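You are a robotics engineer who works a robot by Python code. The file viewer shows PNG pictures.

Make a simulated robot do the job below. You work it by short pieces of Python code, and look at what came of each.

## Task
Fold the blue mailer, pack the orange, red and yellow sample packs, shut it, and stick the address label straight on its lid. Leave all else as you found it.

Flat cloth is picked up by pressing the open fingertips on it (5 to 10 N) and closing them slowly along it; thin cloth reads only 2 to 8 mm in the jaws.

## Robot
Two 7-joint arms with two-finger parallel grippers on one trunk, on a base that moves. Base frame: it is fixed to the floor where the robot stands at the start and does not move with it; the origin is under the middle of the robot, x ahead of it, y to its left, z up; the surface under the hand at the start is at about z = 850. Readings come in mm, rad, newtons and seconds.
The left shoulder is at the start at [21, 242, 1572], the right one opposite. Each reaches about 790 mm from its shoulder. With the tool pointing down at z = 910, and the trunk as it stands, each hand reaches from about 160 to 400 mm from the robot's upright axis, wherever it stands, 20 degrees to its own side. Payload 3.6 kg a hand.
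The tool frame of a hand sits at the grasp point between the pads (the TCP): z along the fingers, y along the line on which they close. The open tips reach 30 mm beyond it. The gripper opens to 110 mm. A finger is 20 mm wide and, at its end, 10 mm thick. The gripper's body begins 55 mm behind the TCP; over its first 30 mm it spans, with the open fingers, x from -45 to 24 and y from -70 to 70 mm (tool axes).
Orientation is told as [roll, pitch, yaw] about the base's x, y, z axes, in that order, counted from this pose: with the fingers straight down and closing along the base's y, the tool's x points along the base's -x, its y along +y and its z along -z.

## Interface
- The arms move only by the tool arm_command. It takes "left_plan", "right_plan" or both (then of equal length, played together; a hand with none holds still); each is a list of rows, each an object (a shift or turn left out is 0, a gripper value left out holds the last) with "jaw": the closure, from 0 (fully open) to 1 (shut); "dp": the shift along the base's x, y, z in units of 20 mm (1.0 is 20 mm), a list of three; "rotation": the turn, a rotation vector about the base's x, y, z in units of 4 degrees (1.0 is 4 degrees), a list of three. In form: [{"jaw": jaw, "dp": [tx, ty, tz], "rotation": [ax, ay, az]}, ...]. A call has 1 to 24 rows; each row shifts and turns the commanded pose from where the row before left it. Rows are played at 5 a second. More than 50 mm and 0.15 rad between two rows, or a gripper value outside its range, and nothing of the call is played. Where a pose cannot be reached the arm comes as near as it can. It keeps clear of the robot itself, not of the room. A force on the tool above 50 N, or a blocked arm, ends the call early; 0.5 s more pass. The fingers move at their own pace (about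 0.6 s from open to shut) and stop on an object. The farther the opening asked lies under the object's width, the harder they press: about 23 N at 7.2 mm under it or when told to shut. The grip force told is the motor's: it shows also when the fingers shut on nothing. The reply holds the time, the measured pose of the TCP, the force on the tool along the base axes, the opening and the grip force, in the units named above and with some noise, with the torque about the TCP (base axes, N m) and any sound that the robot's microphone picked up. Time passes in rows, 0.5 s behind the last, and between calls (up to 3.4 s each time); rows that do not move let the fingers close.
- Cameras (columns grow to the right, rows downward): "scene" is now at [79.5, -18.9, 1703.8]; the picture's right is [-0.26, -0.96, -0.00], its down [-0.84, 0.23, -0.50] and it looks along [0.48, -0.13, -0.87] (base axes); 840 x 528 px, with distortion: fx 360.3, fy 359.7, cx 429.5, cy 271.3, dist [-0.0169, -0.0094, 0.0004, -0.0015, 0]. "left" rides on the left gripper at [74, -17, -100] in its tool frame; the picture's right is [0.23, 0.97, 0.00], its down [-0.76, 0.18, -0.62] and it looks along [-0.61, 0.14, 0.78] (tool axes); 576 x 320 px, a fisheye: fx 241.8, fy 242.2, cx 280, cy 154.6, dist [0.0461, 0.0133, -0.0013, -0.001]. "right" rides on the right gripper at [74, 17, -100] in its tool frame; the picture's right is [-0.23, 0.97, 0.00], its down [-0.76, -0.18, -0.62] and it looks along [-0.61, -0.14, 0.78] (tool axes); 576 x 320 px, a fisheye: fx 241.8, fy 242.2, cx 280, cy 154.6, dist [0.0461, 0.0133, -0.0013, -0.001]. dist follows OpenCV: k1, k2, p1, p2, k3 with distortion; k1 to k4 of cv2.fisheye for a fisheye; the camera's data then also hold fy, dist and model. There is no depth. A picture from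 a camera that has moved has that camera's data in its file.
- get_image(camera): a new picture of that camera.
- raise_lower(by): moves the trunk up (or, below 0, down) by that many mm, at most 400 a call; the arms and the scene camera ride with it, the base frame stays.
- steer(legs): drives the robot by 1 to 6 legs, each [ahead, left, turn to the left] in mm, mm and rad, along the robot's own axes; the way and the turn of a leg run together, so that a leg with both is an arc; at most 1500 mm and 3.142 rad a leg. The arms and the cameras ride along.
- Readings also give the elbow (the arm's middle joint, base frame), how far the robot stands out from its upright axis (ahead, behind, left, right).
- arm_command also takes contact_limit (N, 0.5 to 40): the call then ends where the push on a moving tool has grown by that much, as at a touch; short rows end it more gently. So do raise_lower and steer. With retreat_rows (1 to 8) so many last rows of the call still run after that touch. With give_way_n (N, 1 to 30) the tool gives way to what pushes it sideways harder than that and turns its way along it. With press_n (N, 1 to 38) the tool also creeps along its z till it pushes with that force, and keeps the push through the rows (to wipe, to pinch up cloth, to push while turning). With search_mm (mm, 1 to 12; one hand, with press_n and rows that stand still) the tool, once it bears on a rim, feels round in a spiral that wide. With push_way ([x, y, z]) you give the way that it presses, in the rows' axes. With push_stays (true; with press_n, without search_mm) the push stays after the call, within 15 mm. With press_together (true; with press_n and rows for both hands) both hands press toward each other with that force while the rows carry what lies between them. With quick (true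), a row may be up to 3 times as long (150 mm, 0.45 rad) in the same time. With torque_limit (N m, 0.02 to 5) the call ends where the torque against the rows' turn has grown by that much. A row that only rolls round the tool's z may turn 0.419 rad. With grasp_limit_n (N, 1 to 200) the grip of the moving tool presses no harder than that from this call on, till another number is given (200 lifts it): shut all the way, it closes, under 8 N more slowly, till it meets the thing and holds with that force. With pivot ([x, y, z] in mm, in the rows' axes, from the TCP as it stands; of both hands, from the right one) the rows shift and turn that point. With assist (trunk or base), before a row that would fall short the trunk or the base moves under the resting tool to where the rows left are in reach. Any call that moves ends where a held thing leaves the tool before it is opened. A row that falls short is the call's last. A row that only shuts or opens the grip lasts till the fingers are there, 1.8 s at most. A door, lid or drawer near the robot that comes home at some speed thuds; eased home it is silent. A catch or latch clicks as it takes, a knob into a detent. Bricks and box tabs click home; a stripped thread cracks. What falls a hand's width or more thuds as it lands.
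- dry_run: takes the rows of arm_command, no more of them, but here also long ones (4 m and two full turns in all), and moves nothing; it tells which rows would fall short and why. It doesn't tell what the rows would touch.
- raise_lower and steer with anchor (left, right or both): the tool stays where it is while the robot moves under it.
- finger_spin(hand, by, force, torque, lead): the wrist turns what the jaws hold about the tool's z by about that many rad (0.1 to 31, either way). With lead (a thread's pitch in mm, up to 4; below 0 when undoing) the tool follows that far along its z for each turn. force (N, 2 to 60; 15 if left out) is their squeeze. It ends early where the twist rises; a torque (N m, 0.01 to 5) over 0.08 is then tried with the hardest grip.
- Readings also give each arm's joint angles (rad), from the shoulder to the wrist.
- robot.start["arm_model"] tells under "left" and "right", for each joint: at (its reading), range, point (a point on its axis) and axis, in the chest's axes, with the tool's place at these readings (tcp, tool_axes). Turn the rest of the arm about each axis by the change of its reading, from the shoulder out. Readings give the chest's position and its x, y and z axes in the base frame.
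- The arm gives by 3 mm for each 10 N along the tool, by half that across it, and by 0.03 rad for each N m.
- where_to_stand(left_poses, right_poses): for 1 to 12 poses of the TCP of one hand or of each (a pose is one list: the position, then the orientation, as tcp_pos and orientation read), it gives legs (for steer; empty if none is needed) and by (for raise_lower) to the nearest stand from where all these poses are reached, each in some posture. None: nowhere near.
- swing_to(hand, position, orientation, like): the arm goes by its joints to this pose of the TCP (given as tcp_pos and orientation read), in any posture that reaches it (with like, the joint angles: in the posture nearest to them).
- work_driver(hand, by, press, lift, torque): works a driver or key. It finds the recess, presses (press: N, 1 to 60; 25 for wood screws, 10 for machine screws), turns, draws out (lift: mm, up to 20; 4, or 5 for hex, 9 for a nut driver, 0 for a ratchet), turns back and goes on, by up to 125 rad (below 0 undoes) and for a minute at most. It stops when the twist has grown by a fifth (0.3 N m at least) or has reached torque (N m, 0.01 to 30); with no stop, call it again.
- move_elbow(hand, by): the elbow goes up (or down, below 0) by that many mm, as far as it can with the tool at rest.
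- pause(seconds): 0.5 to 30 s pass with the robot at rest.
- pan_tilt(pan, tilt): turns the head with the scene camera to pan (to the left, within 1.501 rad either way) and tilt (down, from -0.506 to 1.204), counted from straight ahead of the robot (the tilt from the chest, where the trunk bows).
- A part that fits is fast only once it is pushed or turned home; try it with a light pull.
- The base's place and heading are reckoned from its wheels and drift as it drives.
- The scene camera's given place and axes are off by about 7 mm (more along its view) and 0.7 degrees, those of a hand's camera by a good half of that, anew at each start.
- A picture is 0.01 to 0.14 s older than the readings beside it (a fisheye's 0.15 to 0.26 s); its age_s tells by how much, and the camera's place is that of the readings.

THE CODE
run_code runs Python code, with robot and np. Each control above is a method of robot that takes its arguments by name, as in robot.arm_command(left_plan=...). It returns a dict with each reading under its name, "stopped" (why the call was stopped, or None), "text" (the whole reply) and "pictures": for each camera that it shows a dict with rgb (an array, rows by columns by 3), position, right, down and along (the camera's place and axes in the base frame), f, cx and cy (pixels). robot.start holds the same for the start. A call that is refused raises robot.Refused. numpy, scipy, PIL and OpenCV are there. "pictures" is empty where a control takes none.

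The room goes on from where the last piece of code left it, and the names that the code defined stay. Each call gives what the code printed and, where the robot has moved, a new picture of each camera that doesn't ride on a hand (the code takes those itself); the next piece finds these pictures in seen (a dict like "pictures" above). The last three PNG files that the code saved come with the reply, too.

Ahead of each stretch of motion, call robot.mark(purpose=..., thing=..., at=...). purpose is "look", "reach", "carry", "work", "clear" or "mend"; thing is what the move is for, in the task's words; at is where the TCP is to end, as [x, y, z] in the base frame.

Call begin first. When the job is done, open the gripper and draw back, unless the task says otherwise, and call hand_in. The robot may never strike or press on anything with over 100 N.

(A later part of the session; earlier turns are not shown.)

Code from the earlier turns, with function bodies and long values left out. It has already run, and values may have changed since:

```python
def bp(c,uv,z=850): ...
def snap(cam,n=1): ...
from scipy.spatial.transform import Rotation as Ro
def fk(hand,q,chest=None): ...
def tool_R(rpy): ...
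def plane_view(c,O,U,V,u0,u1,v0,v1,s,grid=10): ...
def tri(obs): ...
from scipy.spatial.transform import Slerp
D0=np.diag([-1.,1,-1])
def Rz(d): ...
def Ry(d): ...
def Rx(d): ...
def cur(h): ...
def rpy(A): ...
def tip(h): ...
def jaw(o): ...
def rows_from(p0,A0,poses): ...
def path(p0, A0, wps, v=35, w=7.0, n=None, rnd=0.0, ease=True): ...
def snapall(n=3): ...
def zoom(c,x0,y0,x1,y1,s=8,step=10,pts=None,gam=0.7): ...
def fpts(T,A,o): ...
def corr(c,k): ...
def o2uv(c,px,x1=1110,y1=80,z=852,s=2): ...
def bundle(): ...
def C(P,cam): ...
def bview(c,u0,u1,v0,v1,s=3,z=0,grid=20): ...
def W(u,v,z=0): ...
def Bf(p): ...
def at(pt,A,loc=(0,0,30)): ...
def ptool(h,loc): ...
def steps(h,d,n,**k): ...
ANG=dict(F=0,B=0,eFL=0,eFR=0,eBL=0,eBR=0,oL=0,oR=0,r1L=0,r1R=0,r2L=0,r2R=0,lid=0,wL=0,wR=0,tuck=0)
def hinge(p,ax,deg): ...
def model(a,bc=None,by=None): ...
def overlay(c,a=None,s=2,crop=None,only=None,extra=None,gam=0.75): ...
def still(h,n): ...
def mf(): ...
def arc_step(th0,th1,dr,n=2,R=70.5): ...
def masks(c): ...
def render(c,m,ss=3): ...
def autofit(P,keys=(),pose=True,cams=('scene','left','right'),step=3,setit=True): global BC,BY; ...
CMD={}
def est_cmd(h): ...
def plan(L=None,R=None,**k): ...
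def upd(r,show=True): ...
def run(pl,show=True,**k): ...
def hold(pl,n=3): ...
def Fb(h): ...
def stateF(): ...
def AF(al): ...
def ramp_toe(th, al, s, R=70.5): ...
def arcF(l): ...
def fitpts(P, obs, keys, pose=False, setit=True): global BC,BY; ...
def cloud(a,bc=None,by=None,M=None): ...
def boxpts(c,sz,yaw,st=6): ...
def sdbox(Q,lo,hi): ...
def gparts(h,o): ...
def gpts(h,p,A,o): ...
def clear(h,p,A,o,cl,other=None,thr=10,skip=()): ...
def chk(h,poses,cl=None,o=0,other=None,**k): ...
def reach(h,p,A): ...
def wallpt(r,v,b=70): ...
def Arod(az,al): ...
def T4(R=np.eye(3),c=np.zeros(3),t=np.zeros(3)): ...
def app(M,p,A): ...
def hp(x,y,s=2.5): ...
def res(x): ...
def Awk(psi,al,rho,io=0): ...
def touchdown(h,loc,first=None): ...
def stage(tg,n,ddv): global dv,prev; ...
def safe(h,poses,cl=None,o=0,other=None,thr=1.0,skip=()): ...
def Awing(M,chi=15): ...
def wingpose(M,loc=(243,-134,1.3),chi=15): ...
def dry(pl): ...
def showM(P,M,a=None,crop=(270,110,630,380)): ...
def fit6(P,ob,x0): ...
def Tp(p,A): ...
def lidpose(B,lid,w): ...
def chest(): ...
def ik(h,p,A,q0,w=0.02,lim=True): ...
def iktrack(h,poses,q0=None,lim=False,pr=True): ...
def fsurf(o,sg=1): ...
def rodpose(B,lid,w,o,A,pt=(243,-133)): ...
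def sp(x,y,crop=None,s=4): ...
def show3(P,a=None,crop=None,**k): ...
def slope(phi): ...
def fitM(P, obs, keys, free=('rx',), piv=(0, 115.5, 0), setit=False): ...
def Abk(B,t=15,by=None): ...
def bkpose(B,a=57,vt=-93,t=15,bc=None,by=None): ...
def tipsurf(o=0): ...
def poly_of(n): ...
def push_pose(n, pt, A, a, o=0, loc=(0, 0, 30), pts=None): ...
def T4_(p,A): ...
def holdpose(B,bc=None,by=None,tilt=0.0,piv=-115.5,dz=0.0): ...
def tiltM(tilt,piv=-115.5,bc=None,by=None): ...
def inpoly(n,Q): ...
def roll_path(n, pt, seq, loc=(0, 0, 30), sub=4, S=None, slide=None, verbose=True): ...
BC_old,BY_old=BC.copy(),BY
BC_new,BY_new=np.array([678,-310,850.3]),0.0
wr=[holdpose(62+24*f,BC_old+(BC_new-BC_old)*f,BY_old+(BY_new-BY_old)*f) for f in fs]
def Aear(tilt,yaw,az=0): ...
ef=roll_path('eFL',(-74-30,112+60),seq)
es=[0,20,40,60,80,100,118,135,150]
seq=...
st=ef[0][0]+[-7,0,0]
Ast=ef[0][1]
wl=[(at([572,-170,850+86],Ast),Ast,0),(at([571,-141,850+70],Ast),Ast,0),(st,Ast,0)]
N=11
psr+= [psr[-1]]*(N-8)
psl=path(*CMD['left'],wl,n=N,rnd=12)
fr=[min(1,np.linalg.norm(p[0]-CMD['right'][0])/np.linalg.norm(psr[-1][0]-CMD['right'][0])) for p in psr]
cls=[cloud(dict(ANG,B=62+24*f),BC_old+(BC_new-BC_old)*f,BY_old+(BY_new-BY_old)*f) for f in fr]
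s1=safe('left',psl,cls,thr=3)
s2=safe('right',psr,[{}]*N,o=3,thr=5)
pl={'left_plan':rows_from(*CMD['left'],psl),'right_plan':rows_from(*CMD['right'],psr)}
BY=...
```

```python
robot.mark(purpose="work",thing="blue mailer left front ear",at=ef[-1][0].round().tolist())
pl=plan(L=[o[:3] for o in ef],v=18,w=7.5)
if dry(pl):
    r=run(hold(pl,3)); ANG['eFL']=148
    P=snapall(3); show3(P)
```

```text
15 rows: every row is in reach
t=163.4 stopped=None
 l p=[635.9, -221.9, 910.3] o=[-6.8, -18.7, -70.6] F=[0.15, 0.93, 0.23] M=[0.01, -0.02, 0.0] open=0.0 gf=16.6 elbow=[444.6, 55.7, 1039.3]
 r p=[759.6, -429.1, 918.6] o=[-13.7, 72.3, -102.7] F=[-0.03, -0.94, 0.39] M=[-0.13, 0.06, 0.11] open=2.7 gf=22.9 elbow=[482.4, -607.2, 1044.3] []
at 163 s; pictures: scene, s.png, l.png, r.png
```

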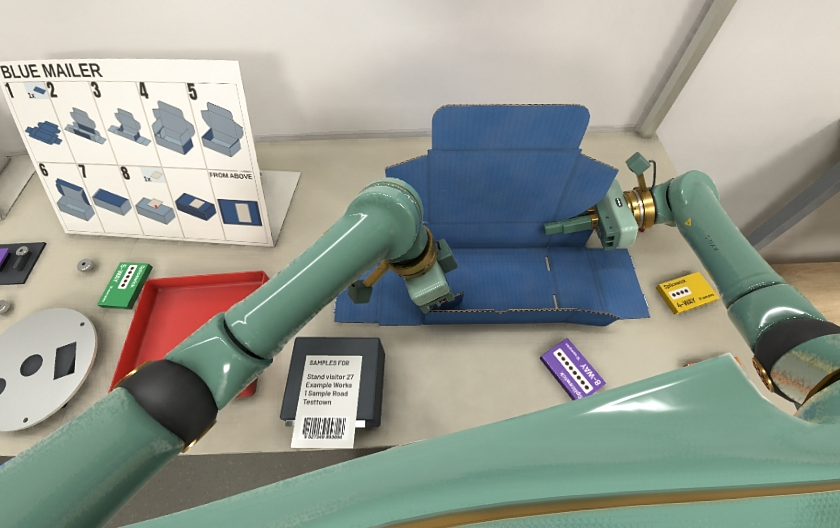

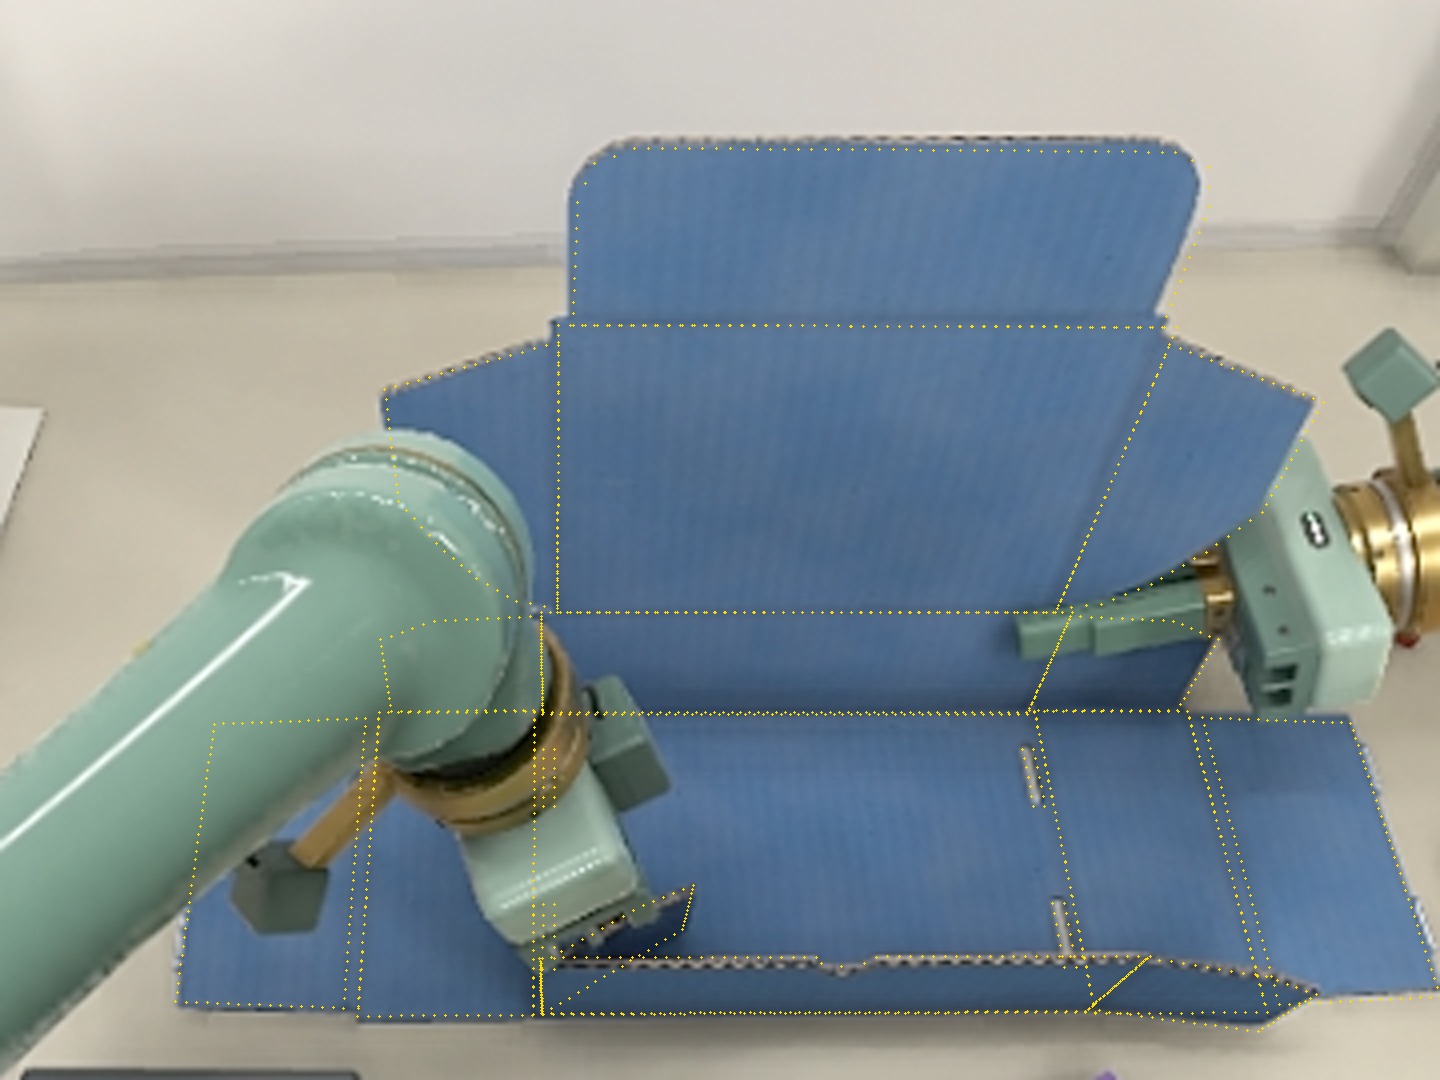

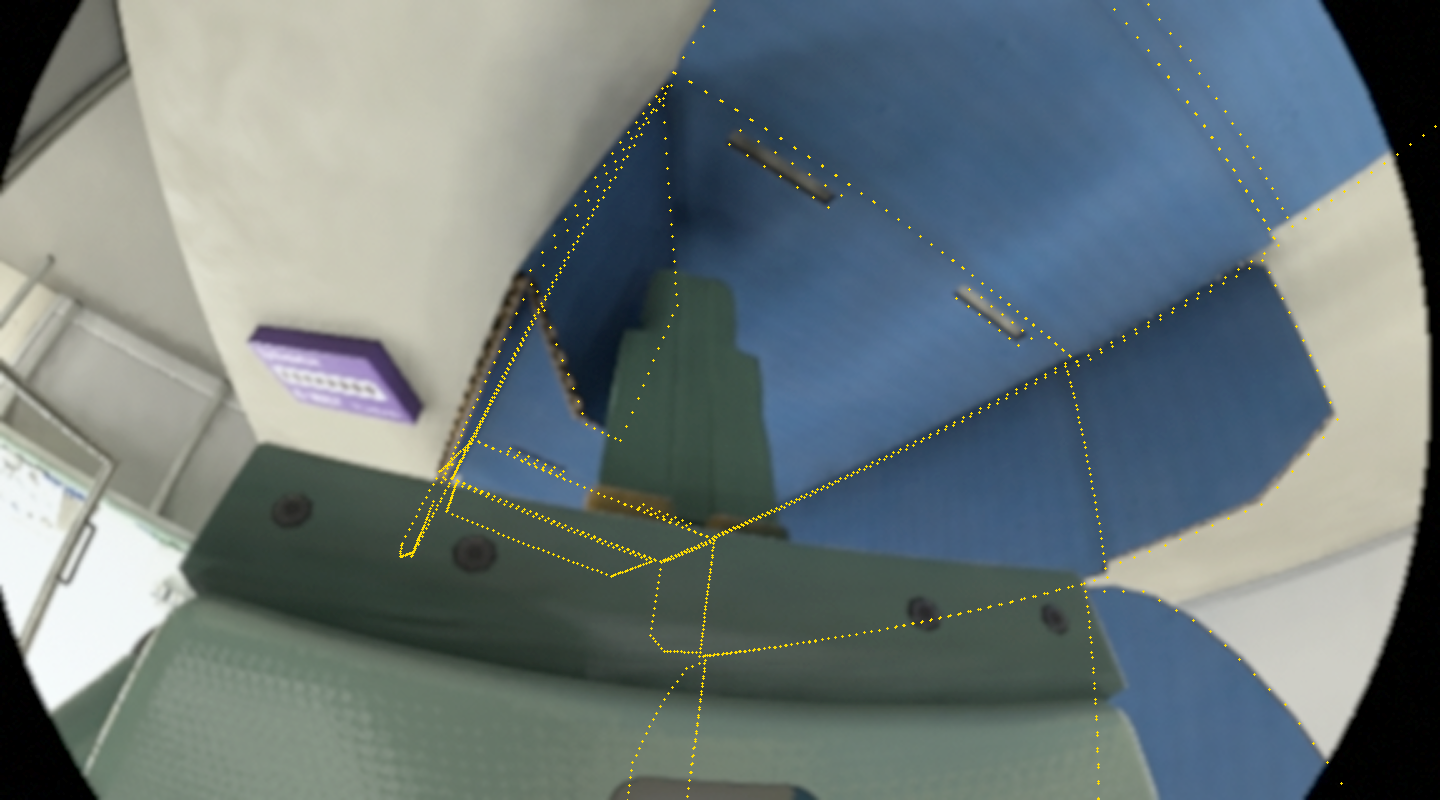

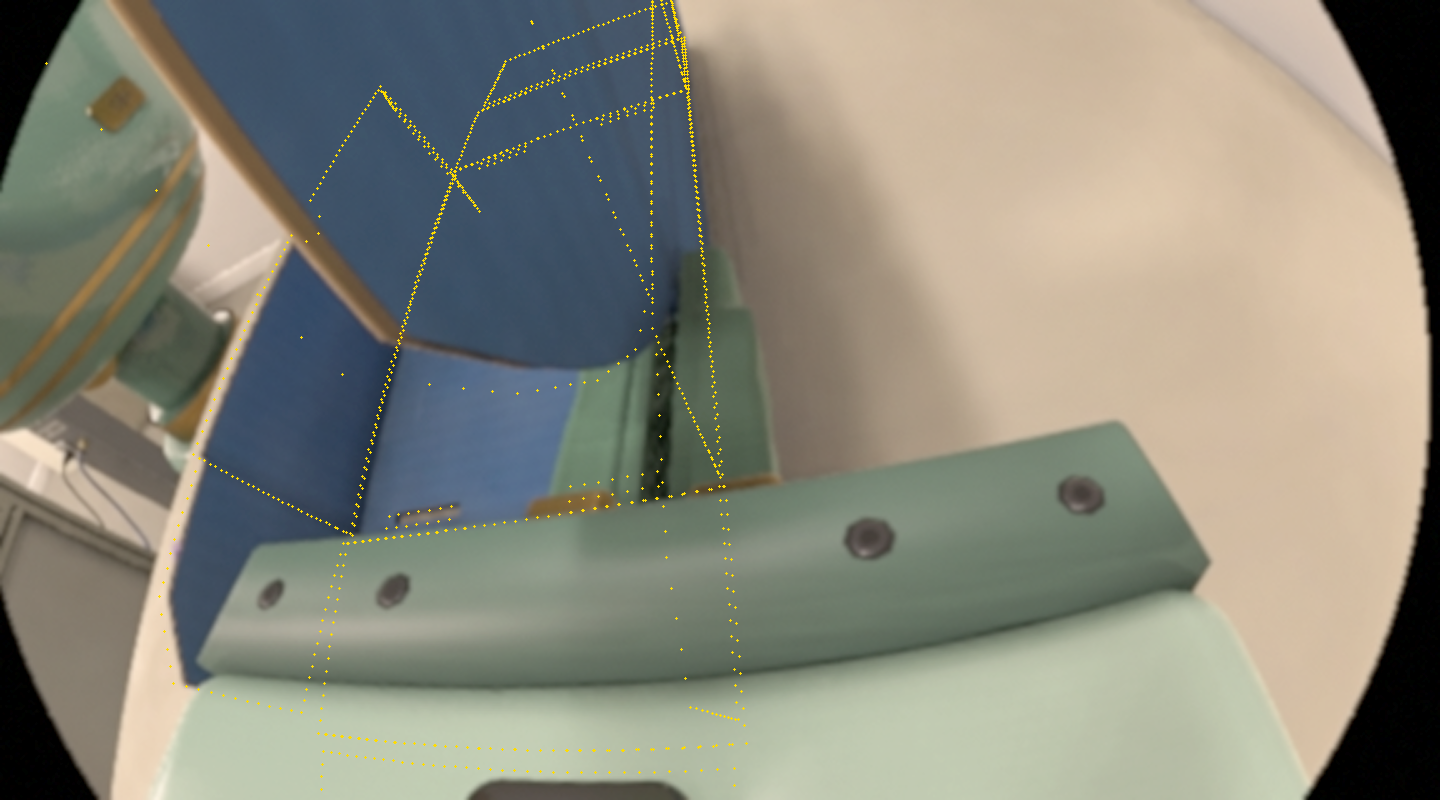

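```python
ANG['eFL']=80
es=[0,20,40,60,80,100,118,135,150]
seq=[(dict(eBL=e),Aear(50+(38-50)*e/150,25*e/150,15+(38-15)*e/150)) for e in es]
eb=roll_path('eBL',(74+33,112+57),seq)
chk('left',[o[:3] for o in eb],[cloud(o[3]) for o in eb],thr=8,skip=[(a,'eBL') for a in('f+','f-','t+','t-')])
A1=eb[0][1]; sl=Slerp([0,1],Ro.from_matrix([ef[-1][1],A1])); Ai=lambda f: sl([f])[0].as_matrix()
wl=[(at(W(u,v,z),Ai(f)),Ai(f),0) for u,v,z,f in[(-31,92,32,0.1),(-25,112,33,0.2),(-26,140,34,0.35),(10,185,38,0.6),(72,208,38,0.88),(100,198,36,1.0)]]+[(eb[0][0]+[6,0,0],A1,0)]
psl=path(*CMD['left'],wl,v=26,w=7.5,rnd=10)
cl=cloud(ANG); cl.pop('eFL')
s1=safe('left',psl,cl,thr=4)
pl={'left_plan':rows_from(*CMD['left'],psl)}
if s1 and dry(pl):
    robot.mark(purpose="reach",thing="blue mailer left back ear",at=psl[-1][0].round().tolist())
    r=run(hold(pl,1))
    P=snapall(3); show3(P)
```

```text
{'eBL': 0} tip [ 93. 169.  34.] q [127. 180.] c [10. -7.  5.]
{'eBL': 20} tip [ 69. 167.  34.] q [124. 176.] c [10. -7. 11.]
{'eBL': 40} tip [ 53. 160.  35.] q [113. 160.] c [ 10. -10.  30.]
{'eBL': 60} tip [ 41. 148.  36.] q [113. 160.] c [ 10. -10.  30.]
{'eBL': 80} tip [ 33. 133.  36.] q [113. 160.] c [ 10. -10.  30.]
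{'eBL': 100} tip [ 31. 117.  36.] q [113. 160.] c [ 10. -10.  30.]
{'eBL': 118} tip [ 34. 103.  36.] q [113. 160.] c [ 10. -10.  30.]
{'eBL': 135} tip [40. 91. 35.] q [113. 160.] c [ 10. -10.  30.]
{'eBL': 150} tip [48. 83. 35.] q [109. 142.] c [ -9. -10.  30.]
  left 8 ['body/eFL 6', 'body/wL 6']
15 rows: every row is in reach
t=166.9 stopped=None
 l p=[770.8, -118.3, 903.0] o=[-49.8, -0.1, 15.0] F=[0.6, -0.1, -0.7] M=[-0.03, 0.03, 0.03] open=0.0 gf=15.9 elbow=[448.3, 76.1, 1046.7]
 r p=[759.6, -428.9, 918.6] o=[-13.8, 72.5, -103.0] F=[-0.8, -0.3, 0.8] M=[-0.08, 0.09, 0.02] open=2.7 gf=22.7 elbow=[481.6, -607.8, 1045.4] []
at 167 s; pictures: scene, s.png, l.png, r.png
```

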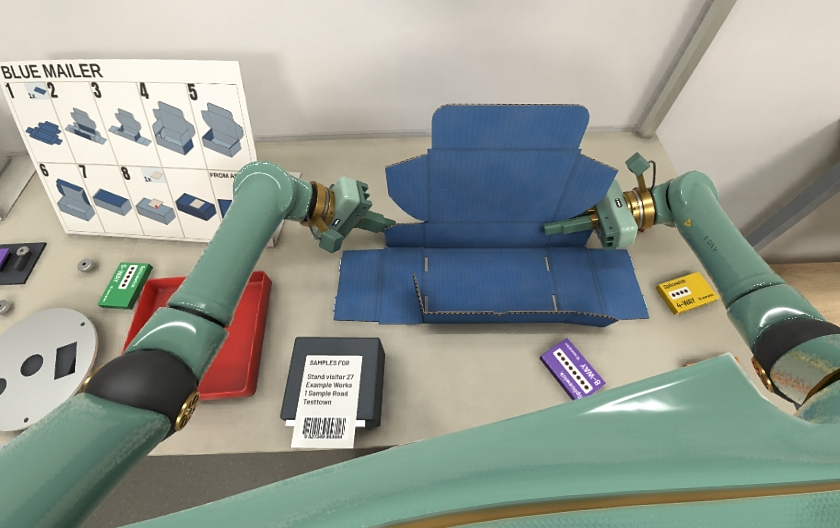

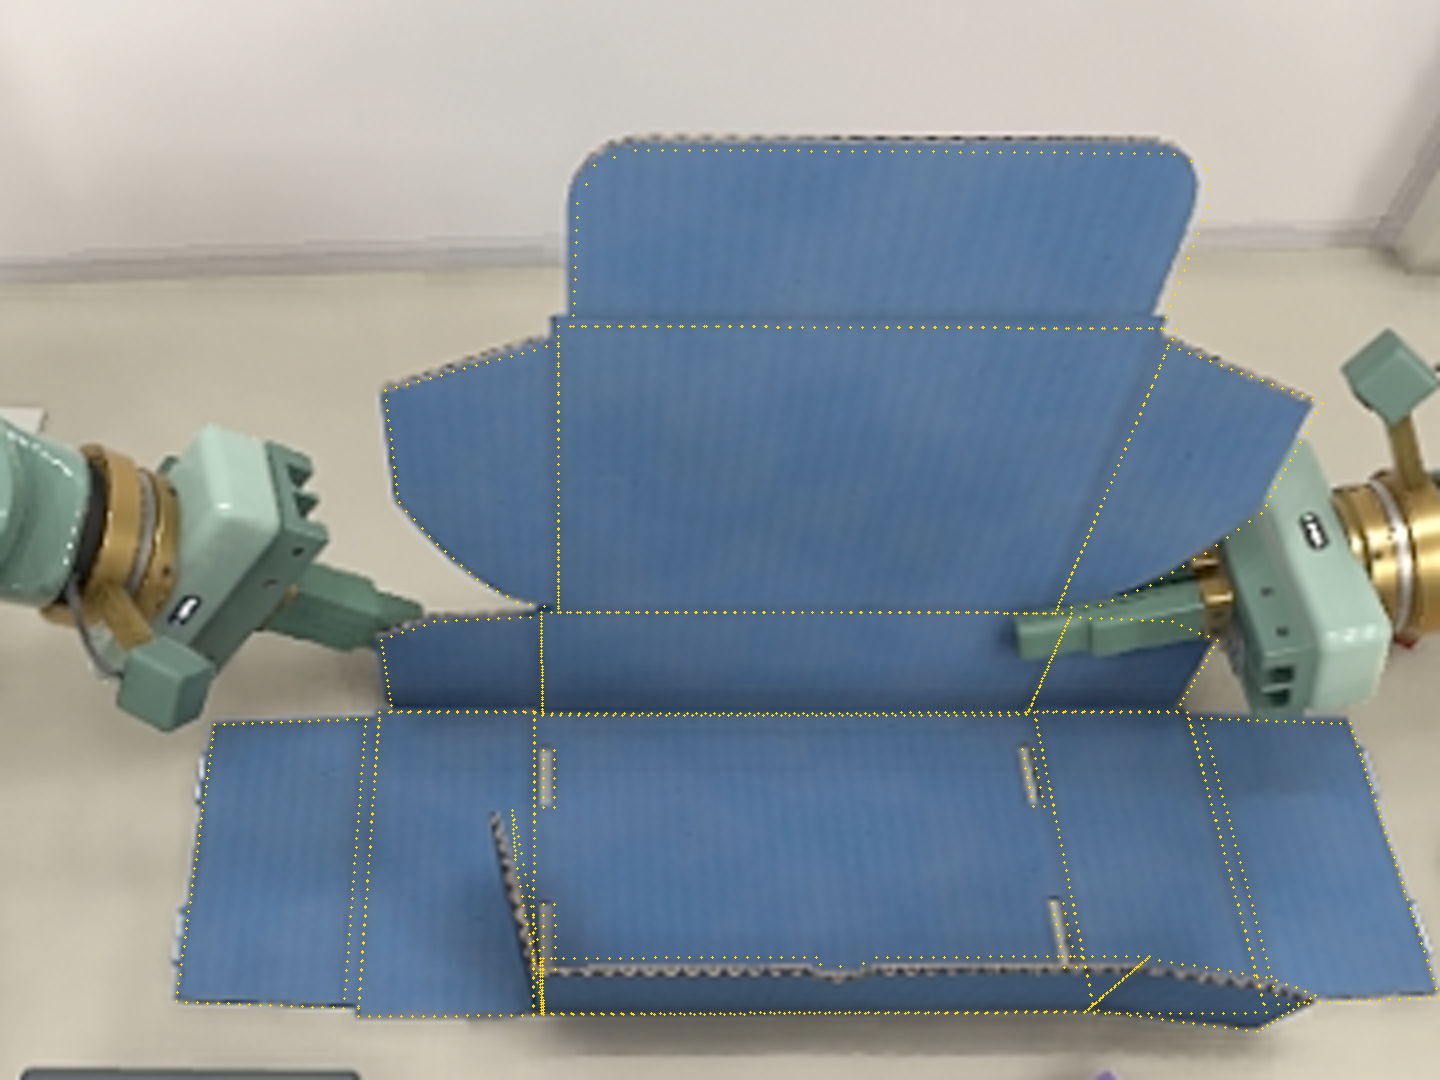

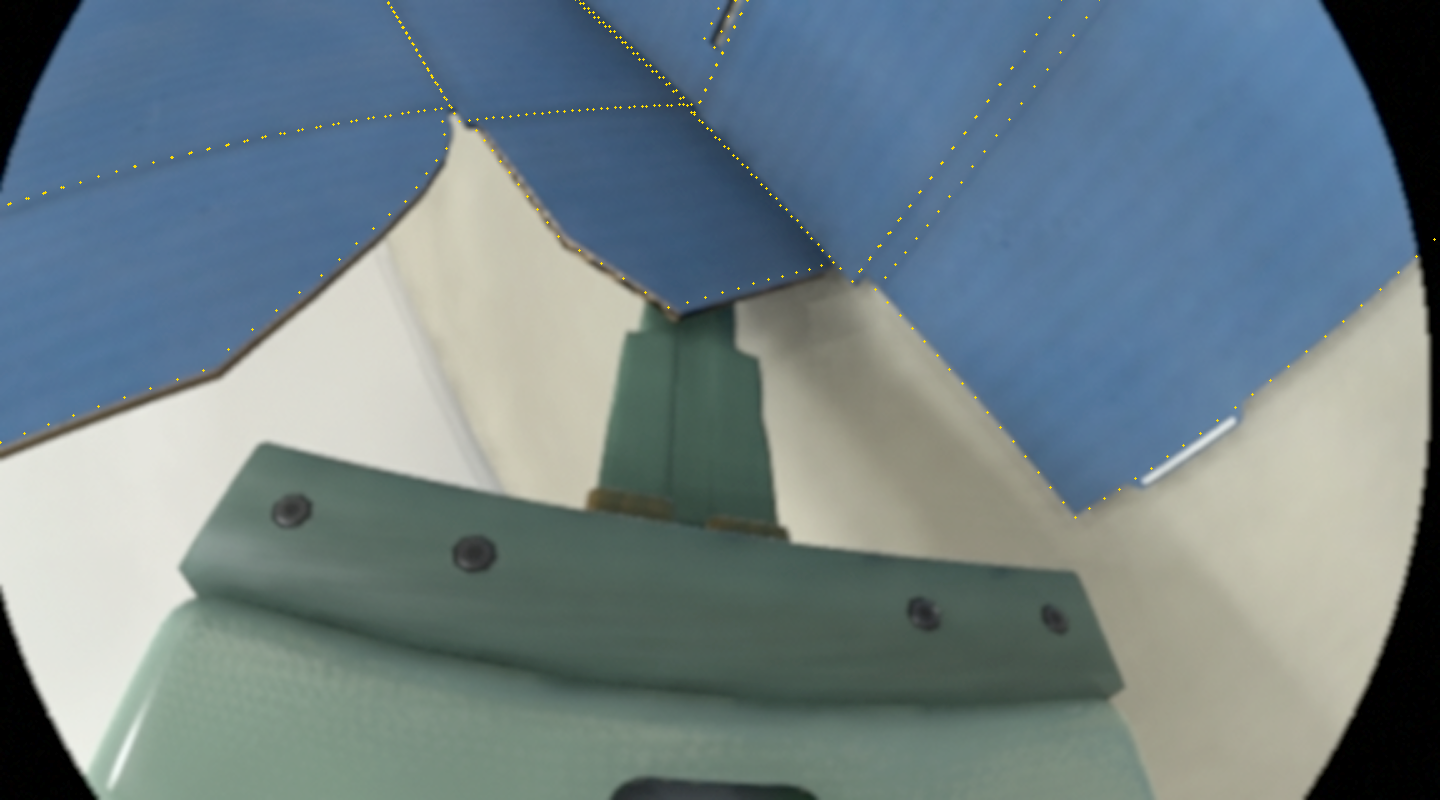

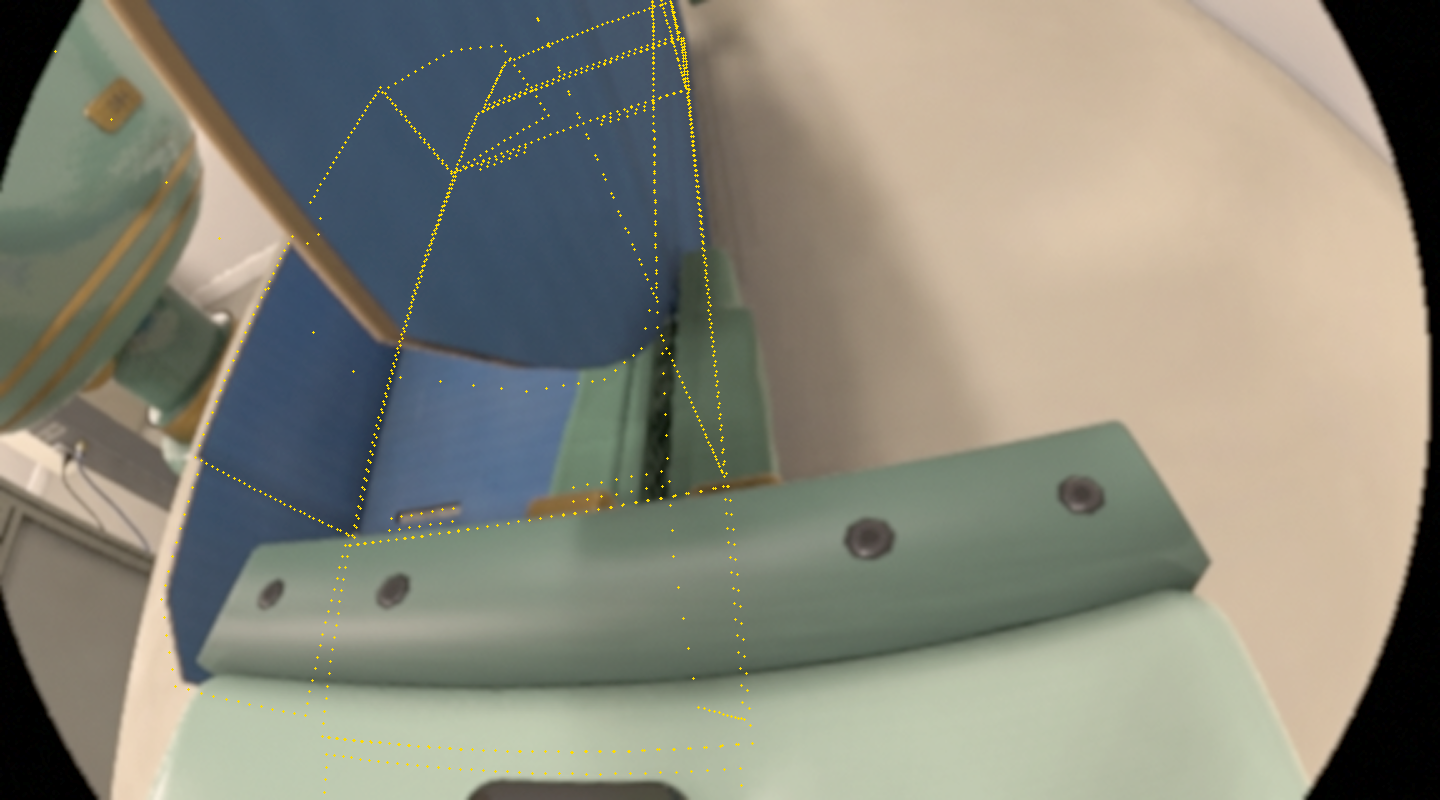

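```python
obs=[('scene',sp(494,815),'eFL',(-127,181)),('scene',sp(700,970),'F',(-144.5,11),(-144.5,112)),('scene',sp(1000,970),'F',(-144.5,-11),(-144.5,-112)),('scene',sp(1314,999),'eFR',(-127,-181)),('scene',sp(1258,1027),'eFR',(-77,-181)),
('scene',sp(213,723),'iL',(68,262)),('scene',sp(176,1000),'iL',(-68,262)),('scene',sp(1349,718),'iR',(68,-262)),('scene',sp(357,1015),'oL',(-74.5,187)),
('left',hp(1076,518),'iL',(68,262)),('left',hp(680,318),'eBL',(127,181)),('left',hp(830,272),'eBL',(77,181)),('left',hp(856,284),'oL',(74.5,187)),('left',hp(220,374),'wL',(208,166)),('scene',sp(381,387),'wL',(262,166)),('scene',sp(552,317),'lid',(289,105)),('scene',sp(1166,317),'lid',(289,-105))]
fitpts(P,obs,['F','eFL','eFR','B','lid'],pose=True)
es=[0,20,40,60,80,100,118,135,150,162]
for az1,t1,y1,a_ in[(38,38,25,33),(45,35,25,38),(50,30,20,36),(40,42,35,40),(55,25,0,36),(60,25,10,36)]:
    seq=[(dict(eBL=e),Aear(50+(t1-50)*e/162,y1*e/162,15+(az1-15)*e/162)) for e in es]
    eb=roll_path('eBL',(74+a_,112+57),seq,verbose=False); print(az1,t1,y1,a_,[round(o[4][1]-112) for o in eb])
    chk('left',[o[:3] for o in eb],[cloud(o[3]) for o in eb],thr=6,skip=[(a,'eBL') for a in('f+','f-','t+','t-')])
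```

```text
fit [ 679.8 -309.3  850.3] 0.32 {'F': 80.1, 'eFL': 75.4, 'eFR': -7.7, 'B': 87.5, 'lid': -3.2} [ 0.   0.2  0.2  0.4  0.   0.2 -1.1 -0.2 -0.2  0.4 -0.1  0.3 -1.1  0.1
  0.  -0.1  0.6  1.  -3.5 -2.6  1.3 -0.9 -0.5  1.  -5.3  3.2  0.2 -0.7
  0.6  0.3  0.6  0.4]
38 38 25 33 [69, 60, 48, 48, 48, 48, 48, 48, 28, 28]
  left 8 ['body/eFL 4']
  left 9 ['body/eFL -0', 'body/wL 3']
45 35 25 38 [69, 60, 48, 48, 48, 48, 48, 48, 43, 28]
  left 8 ['body/eFL 4']
  left 9 ['body/eFL 6', 'body/wL 4']
50 30 20 36 [69, 65, 48, 48, 48, 48, 48, 48, 46, 28]
  left 9 ['body/lid 3', 'body/wL 2']
40 42 35 40 [69, 63, 47, 47, 47, 47, 47, 47, 46, 29]
  left 8 ['body/eFL 0']
  left 9 ['body/eFL -1', 'body/wL 5']
55 25 0 36 [69, 61, 48, 48, 48, 48, 48, 48, 28, 28]
  left 9 ['body/lid 2']
60 25 10 36 [69, 65, 48, 48, 48, 48, 48, 48, 48, 28]
  left 9 ['body/lid -0', 'body/wL 3']
at 167 s; pictures: none, as the robot has not moved
```

```python
az1,t1,y1,a_=45,35,25,37
seq=[(dict(eBL=e),Aear(50+(t1-50)*e/162,y1*e/162,15+(az1-15)*e/162)) for e in es]
eb=roll_path('eBL',(74+a_,112+57),seq,verbose=False)
robot.mark(purpose="work",thing="blue mailer left back ear",at=eb[-1][0].round().tolist())
pl=plan(L=[o[:3] for o in eb],v=16,w=7.5)
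if dry(pl):
    r=run(hold(pl,9)); ANG['eBL']=160
    P=snapall(3); show3(P)
```

```text
12 rows: every row is in reach
t=171.2 stopped=None
 l p=[718.9, -216.7, 914.6] o=[-32.5, 14.0, 66.1] F=[-0.55, 0.48, -0.45] M=[0.0, 0.01, 0.0] open=0.0 gf=16.3 elbow=[389.9, -6.6, 1007.6]
 r p=[759.8, -429.1, 918.6] o=[-13.6, 72.4, -103.0] F=[0.41, -0.71, 0.6] M=[0.0, 0.07, -0.04] open=2.7 gf=23.2 elbow=[481.6, -607.8, 1045.4] []
at 171 s; pictures: scene, s.png, l.png, r.png
```

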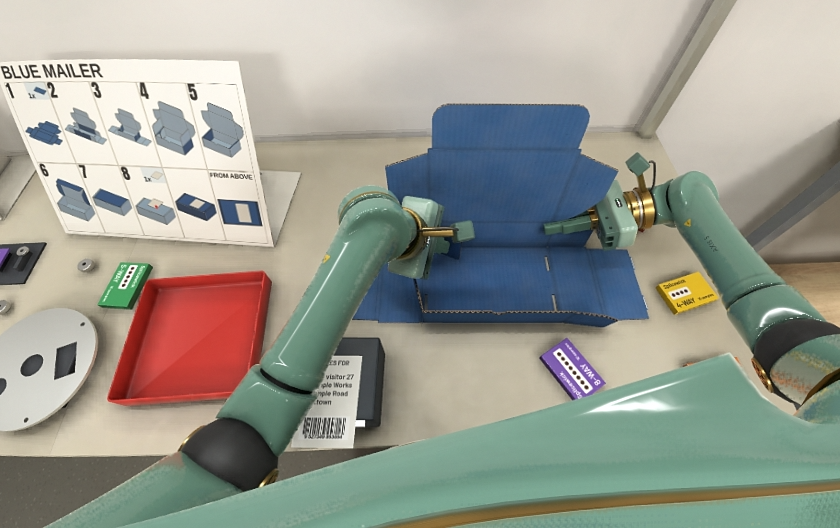

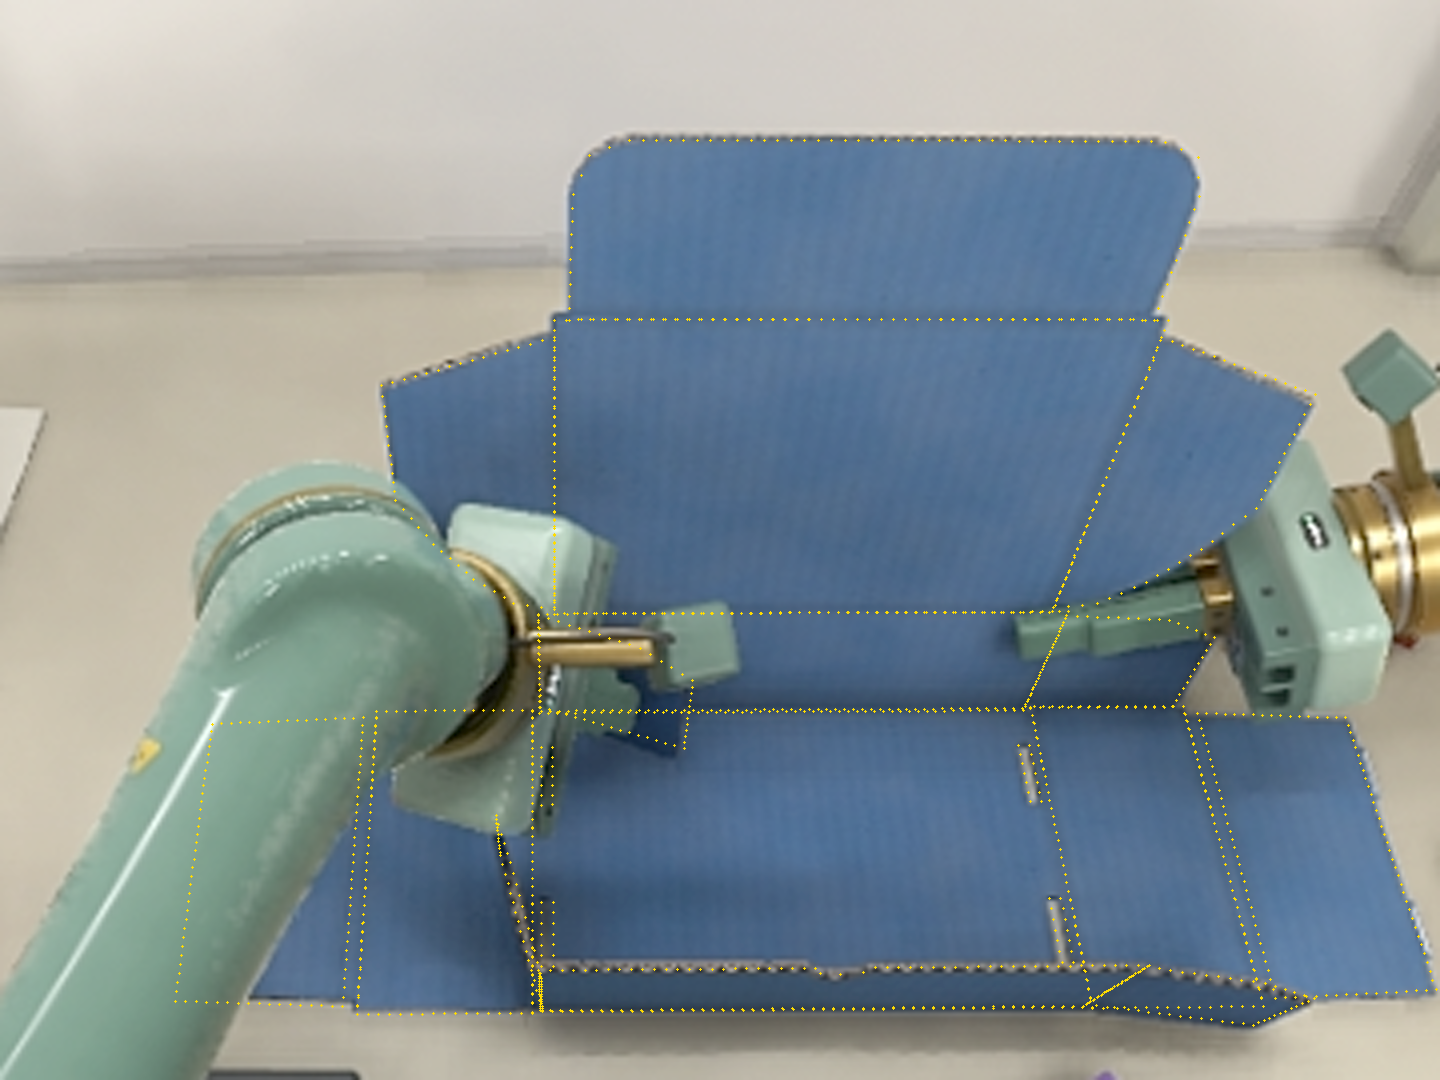

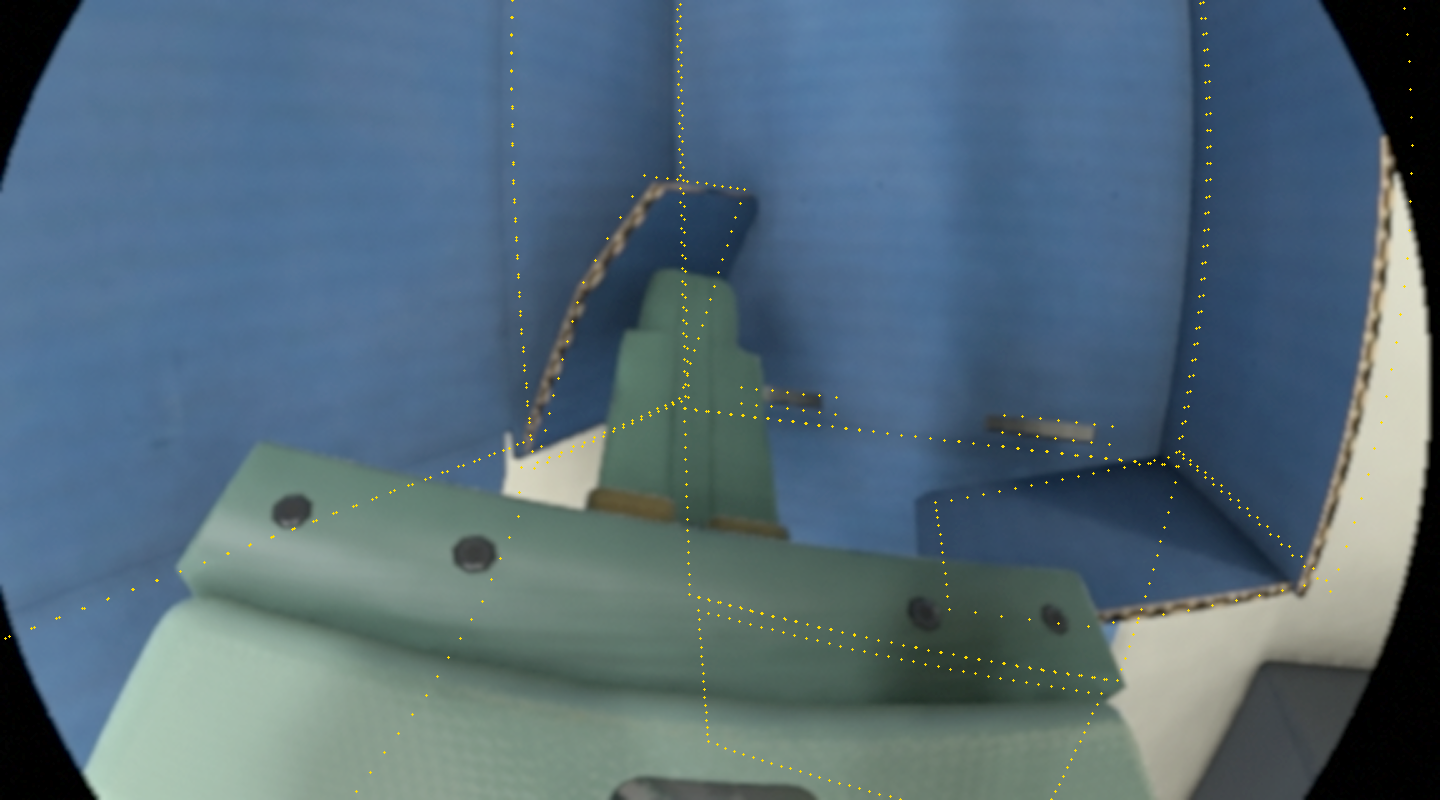

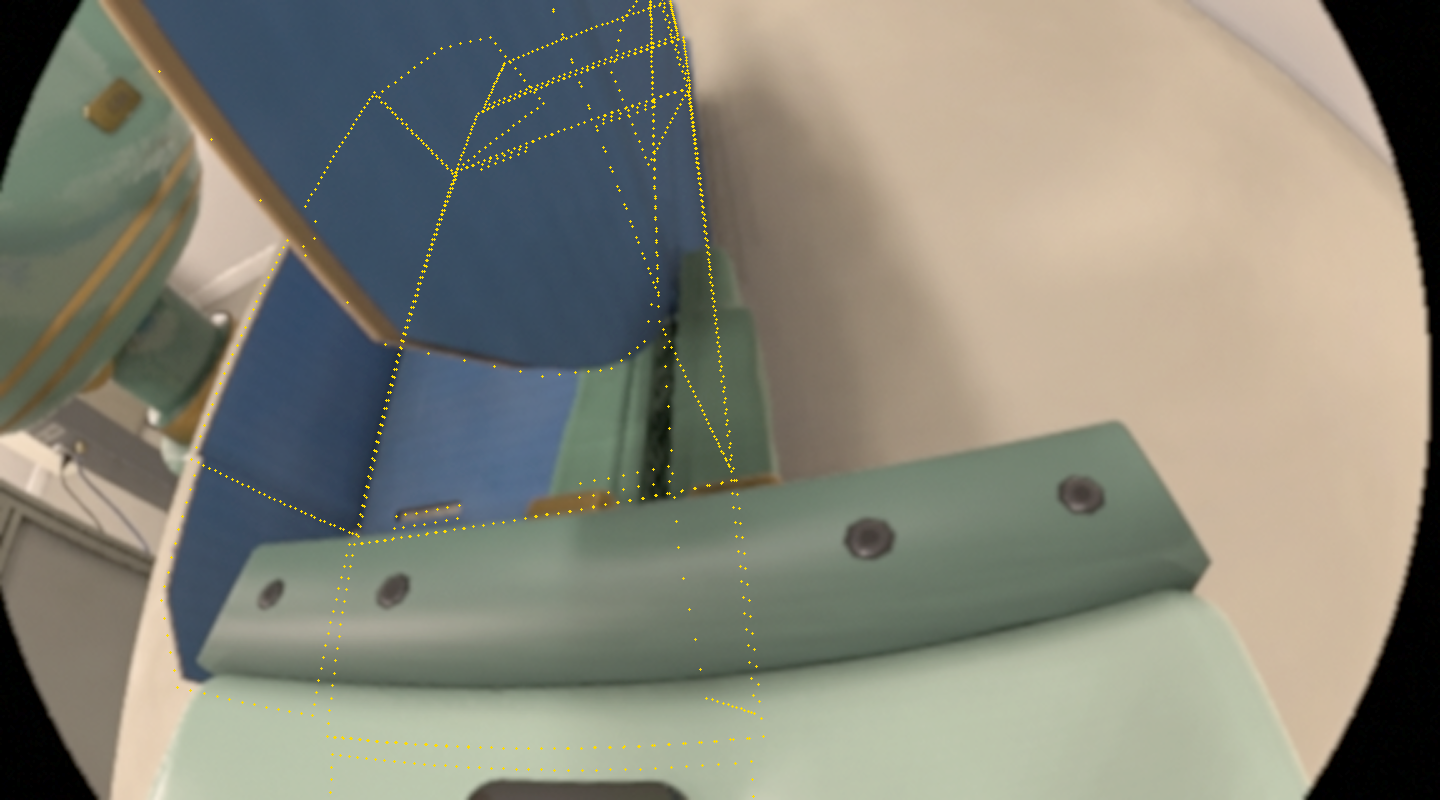

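```python
ANG.update(eBL=82)
model(ANG); pR,AR_=cur('right'); GB=np.linalg.inv(model.TM['B'])@T4_(*CMD['right'])
TILT=6.5; PIV=-184
Af0=Rz(BY)@Ry(-6)@Rx(-46)@D0
print(Af0[:,2])
sl=Slerp([0,1],Ro.from_matrix([eb[-1][1],Af0])); Ai=lambda f: sl([f])[0].as_matrix()
U0=10
wl=[eb[-2][:3],eb[-3][:3],eb[-4][:3]]+[(at(W(u,v,z),Ai(f)),Ai(f),0) for u,v,z,f in[(32,122,42,0.45),(28,160,50,0.62),(18,235,56,0.9),(U0,284,50,1.0)]]
psl=path(*CMD['left'],wl,v=28,w=7.5,rnd=10)
cl=cloud(ANG); cl.pop('eBL')
s1=safe('left',psl,cl,thr=3)
pE=at(W(U0,280,35),Af0); pI=at(W(U0,240,31),Af0)
Mt=tiltM(TILT,PIV); clt=cloud(ANG,M=Mt)
print(Bf((Mt@np.r_[W(0,262,0),1])[:3]))
chk('left',[(pE,Af0,0),(pI,Af0,0)],clt,thr=12)
hp_=holdpose(ANG['B'],tilt=TILT,piv=PIV); print(hp_[0],clear('right',hp_[0],hp_[1],3,{},thr=15))
pl={'left_plan':rows_from(*CMD['left'],psl)}; dry(pl)
```

```text
[ 0.07659731 -0.71892631 -0.69085296]
[4.10252149e-14 2.59133048e+02 5.04886333e+01]
  left 0 ['body/tray 5']
  left 1 ['f+/iL 1', 'f-/iL -5', 't+/iL 3', 't-/iL 1']
[ 759.9792447  -437.14045645  925.67276552] []
12 rows: every row is in reach
at 171 s; pictures: scene
```

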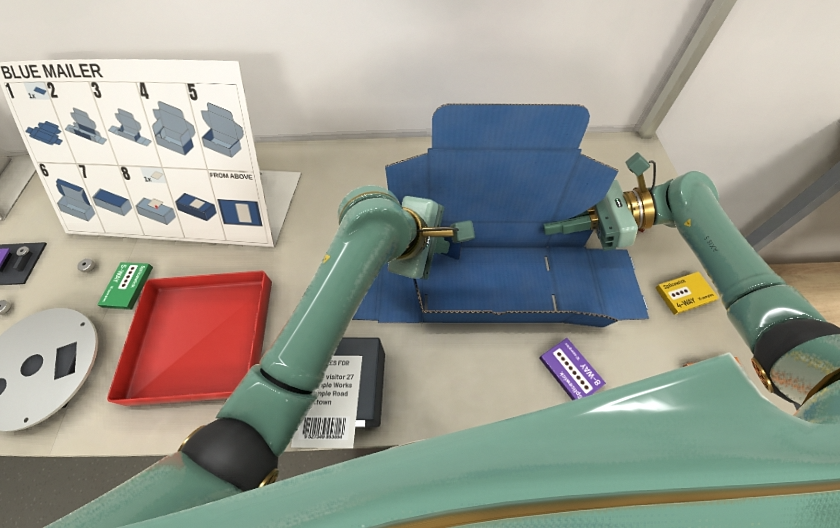

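```python
pE=at(W(U0,281,38),Af0)
wl[-1]=(at(W(U0,283,48),Af0),Af0,0)
psl=path(*CMD['left'],wl,v=28,w=7.5,rnd=10); n0=len(psl)
psl+=path(*psl[-1][:2],[(pE,Af0,0)],n=3)
psr=[(CMD['right'][0],CMD['right'][1],None)]*(n0-1)+[holdpose(ANG['B'],tilt=TILT*f,piv=PIV) for f in(0.15,0.48,0.82,1.0)]
cls=[cl]*(n0-1)+[cloud(ANG,M=tiltM(TILT*f,PIV)) for f in(0.15,0.48,0.82,1.0)]
s1=safe('left',psl,cls,thr=3)
pl={'left_plan':rows_from(*CMD['left'],psl),'right_plan':rows_from(*CMD['right'],psr)}
if s1 and dry(pl):
    robot.mark(purpose="reach",thing="blue mailer left side flap",at=pE.round().tolist())
    r=run(hold(pl,1))
    P=snapall(3); showM(P,Mt)
```

```text
15 rows: every row is in reach
t=174.5 stopped=None
 l p=[686.7, -6.6, 908.1] o=[-46.1, -5.8, 0.3] F=[-0.6, -0.5, -0.4] M=[0.02, -0.01, 0.0] open=0.0 gf=16.2 elbow=[386.6, 168.3, 1039.0]
 r p=[760.4, -436.9, 924.8] o=[-21.3, 78.7, -110.1] F=[-0.1, 0.6, -0.1] M=[-0.18, 0.03, -0.02] open=2.7 gf=22.5 elbow=[489.0, -601.5, 1043.9] []
at 175 s; pictures: scene, s.png, l.png, r.png
```

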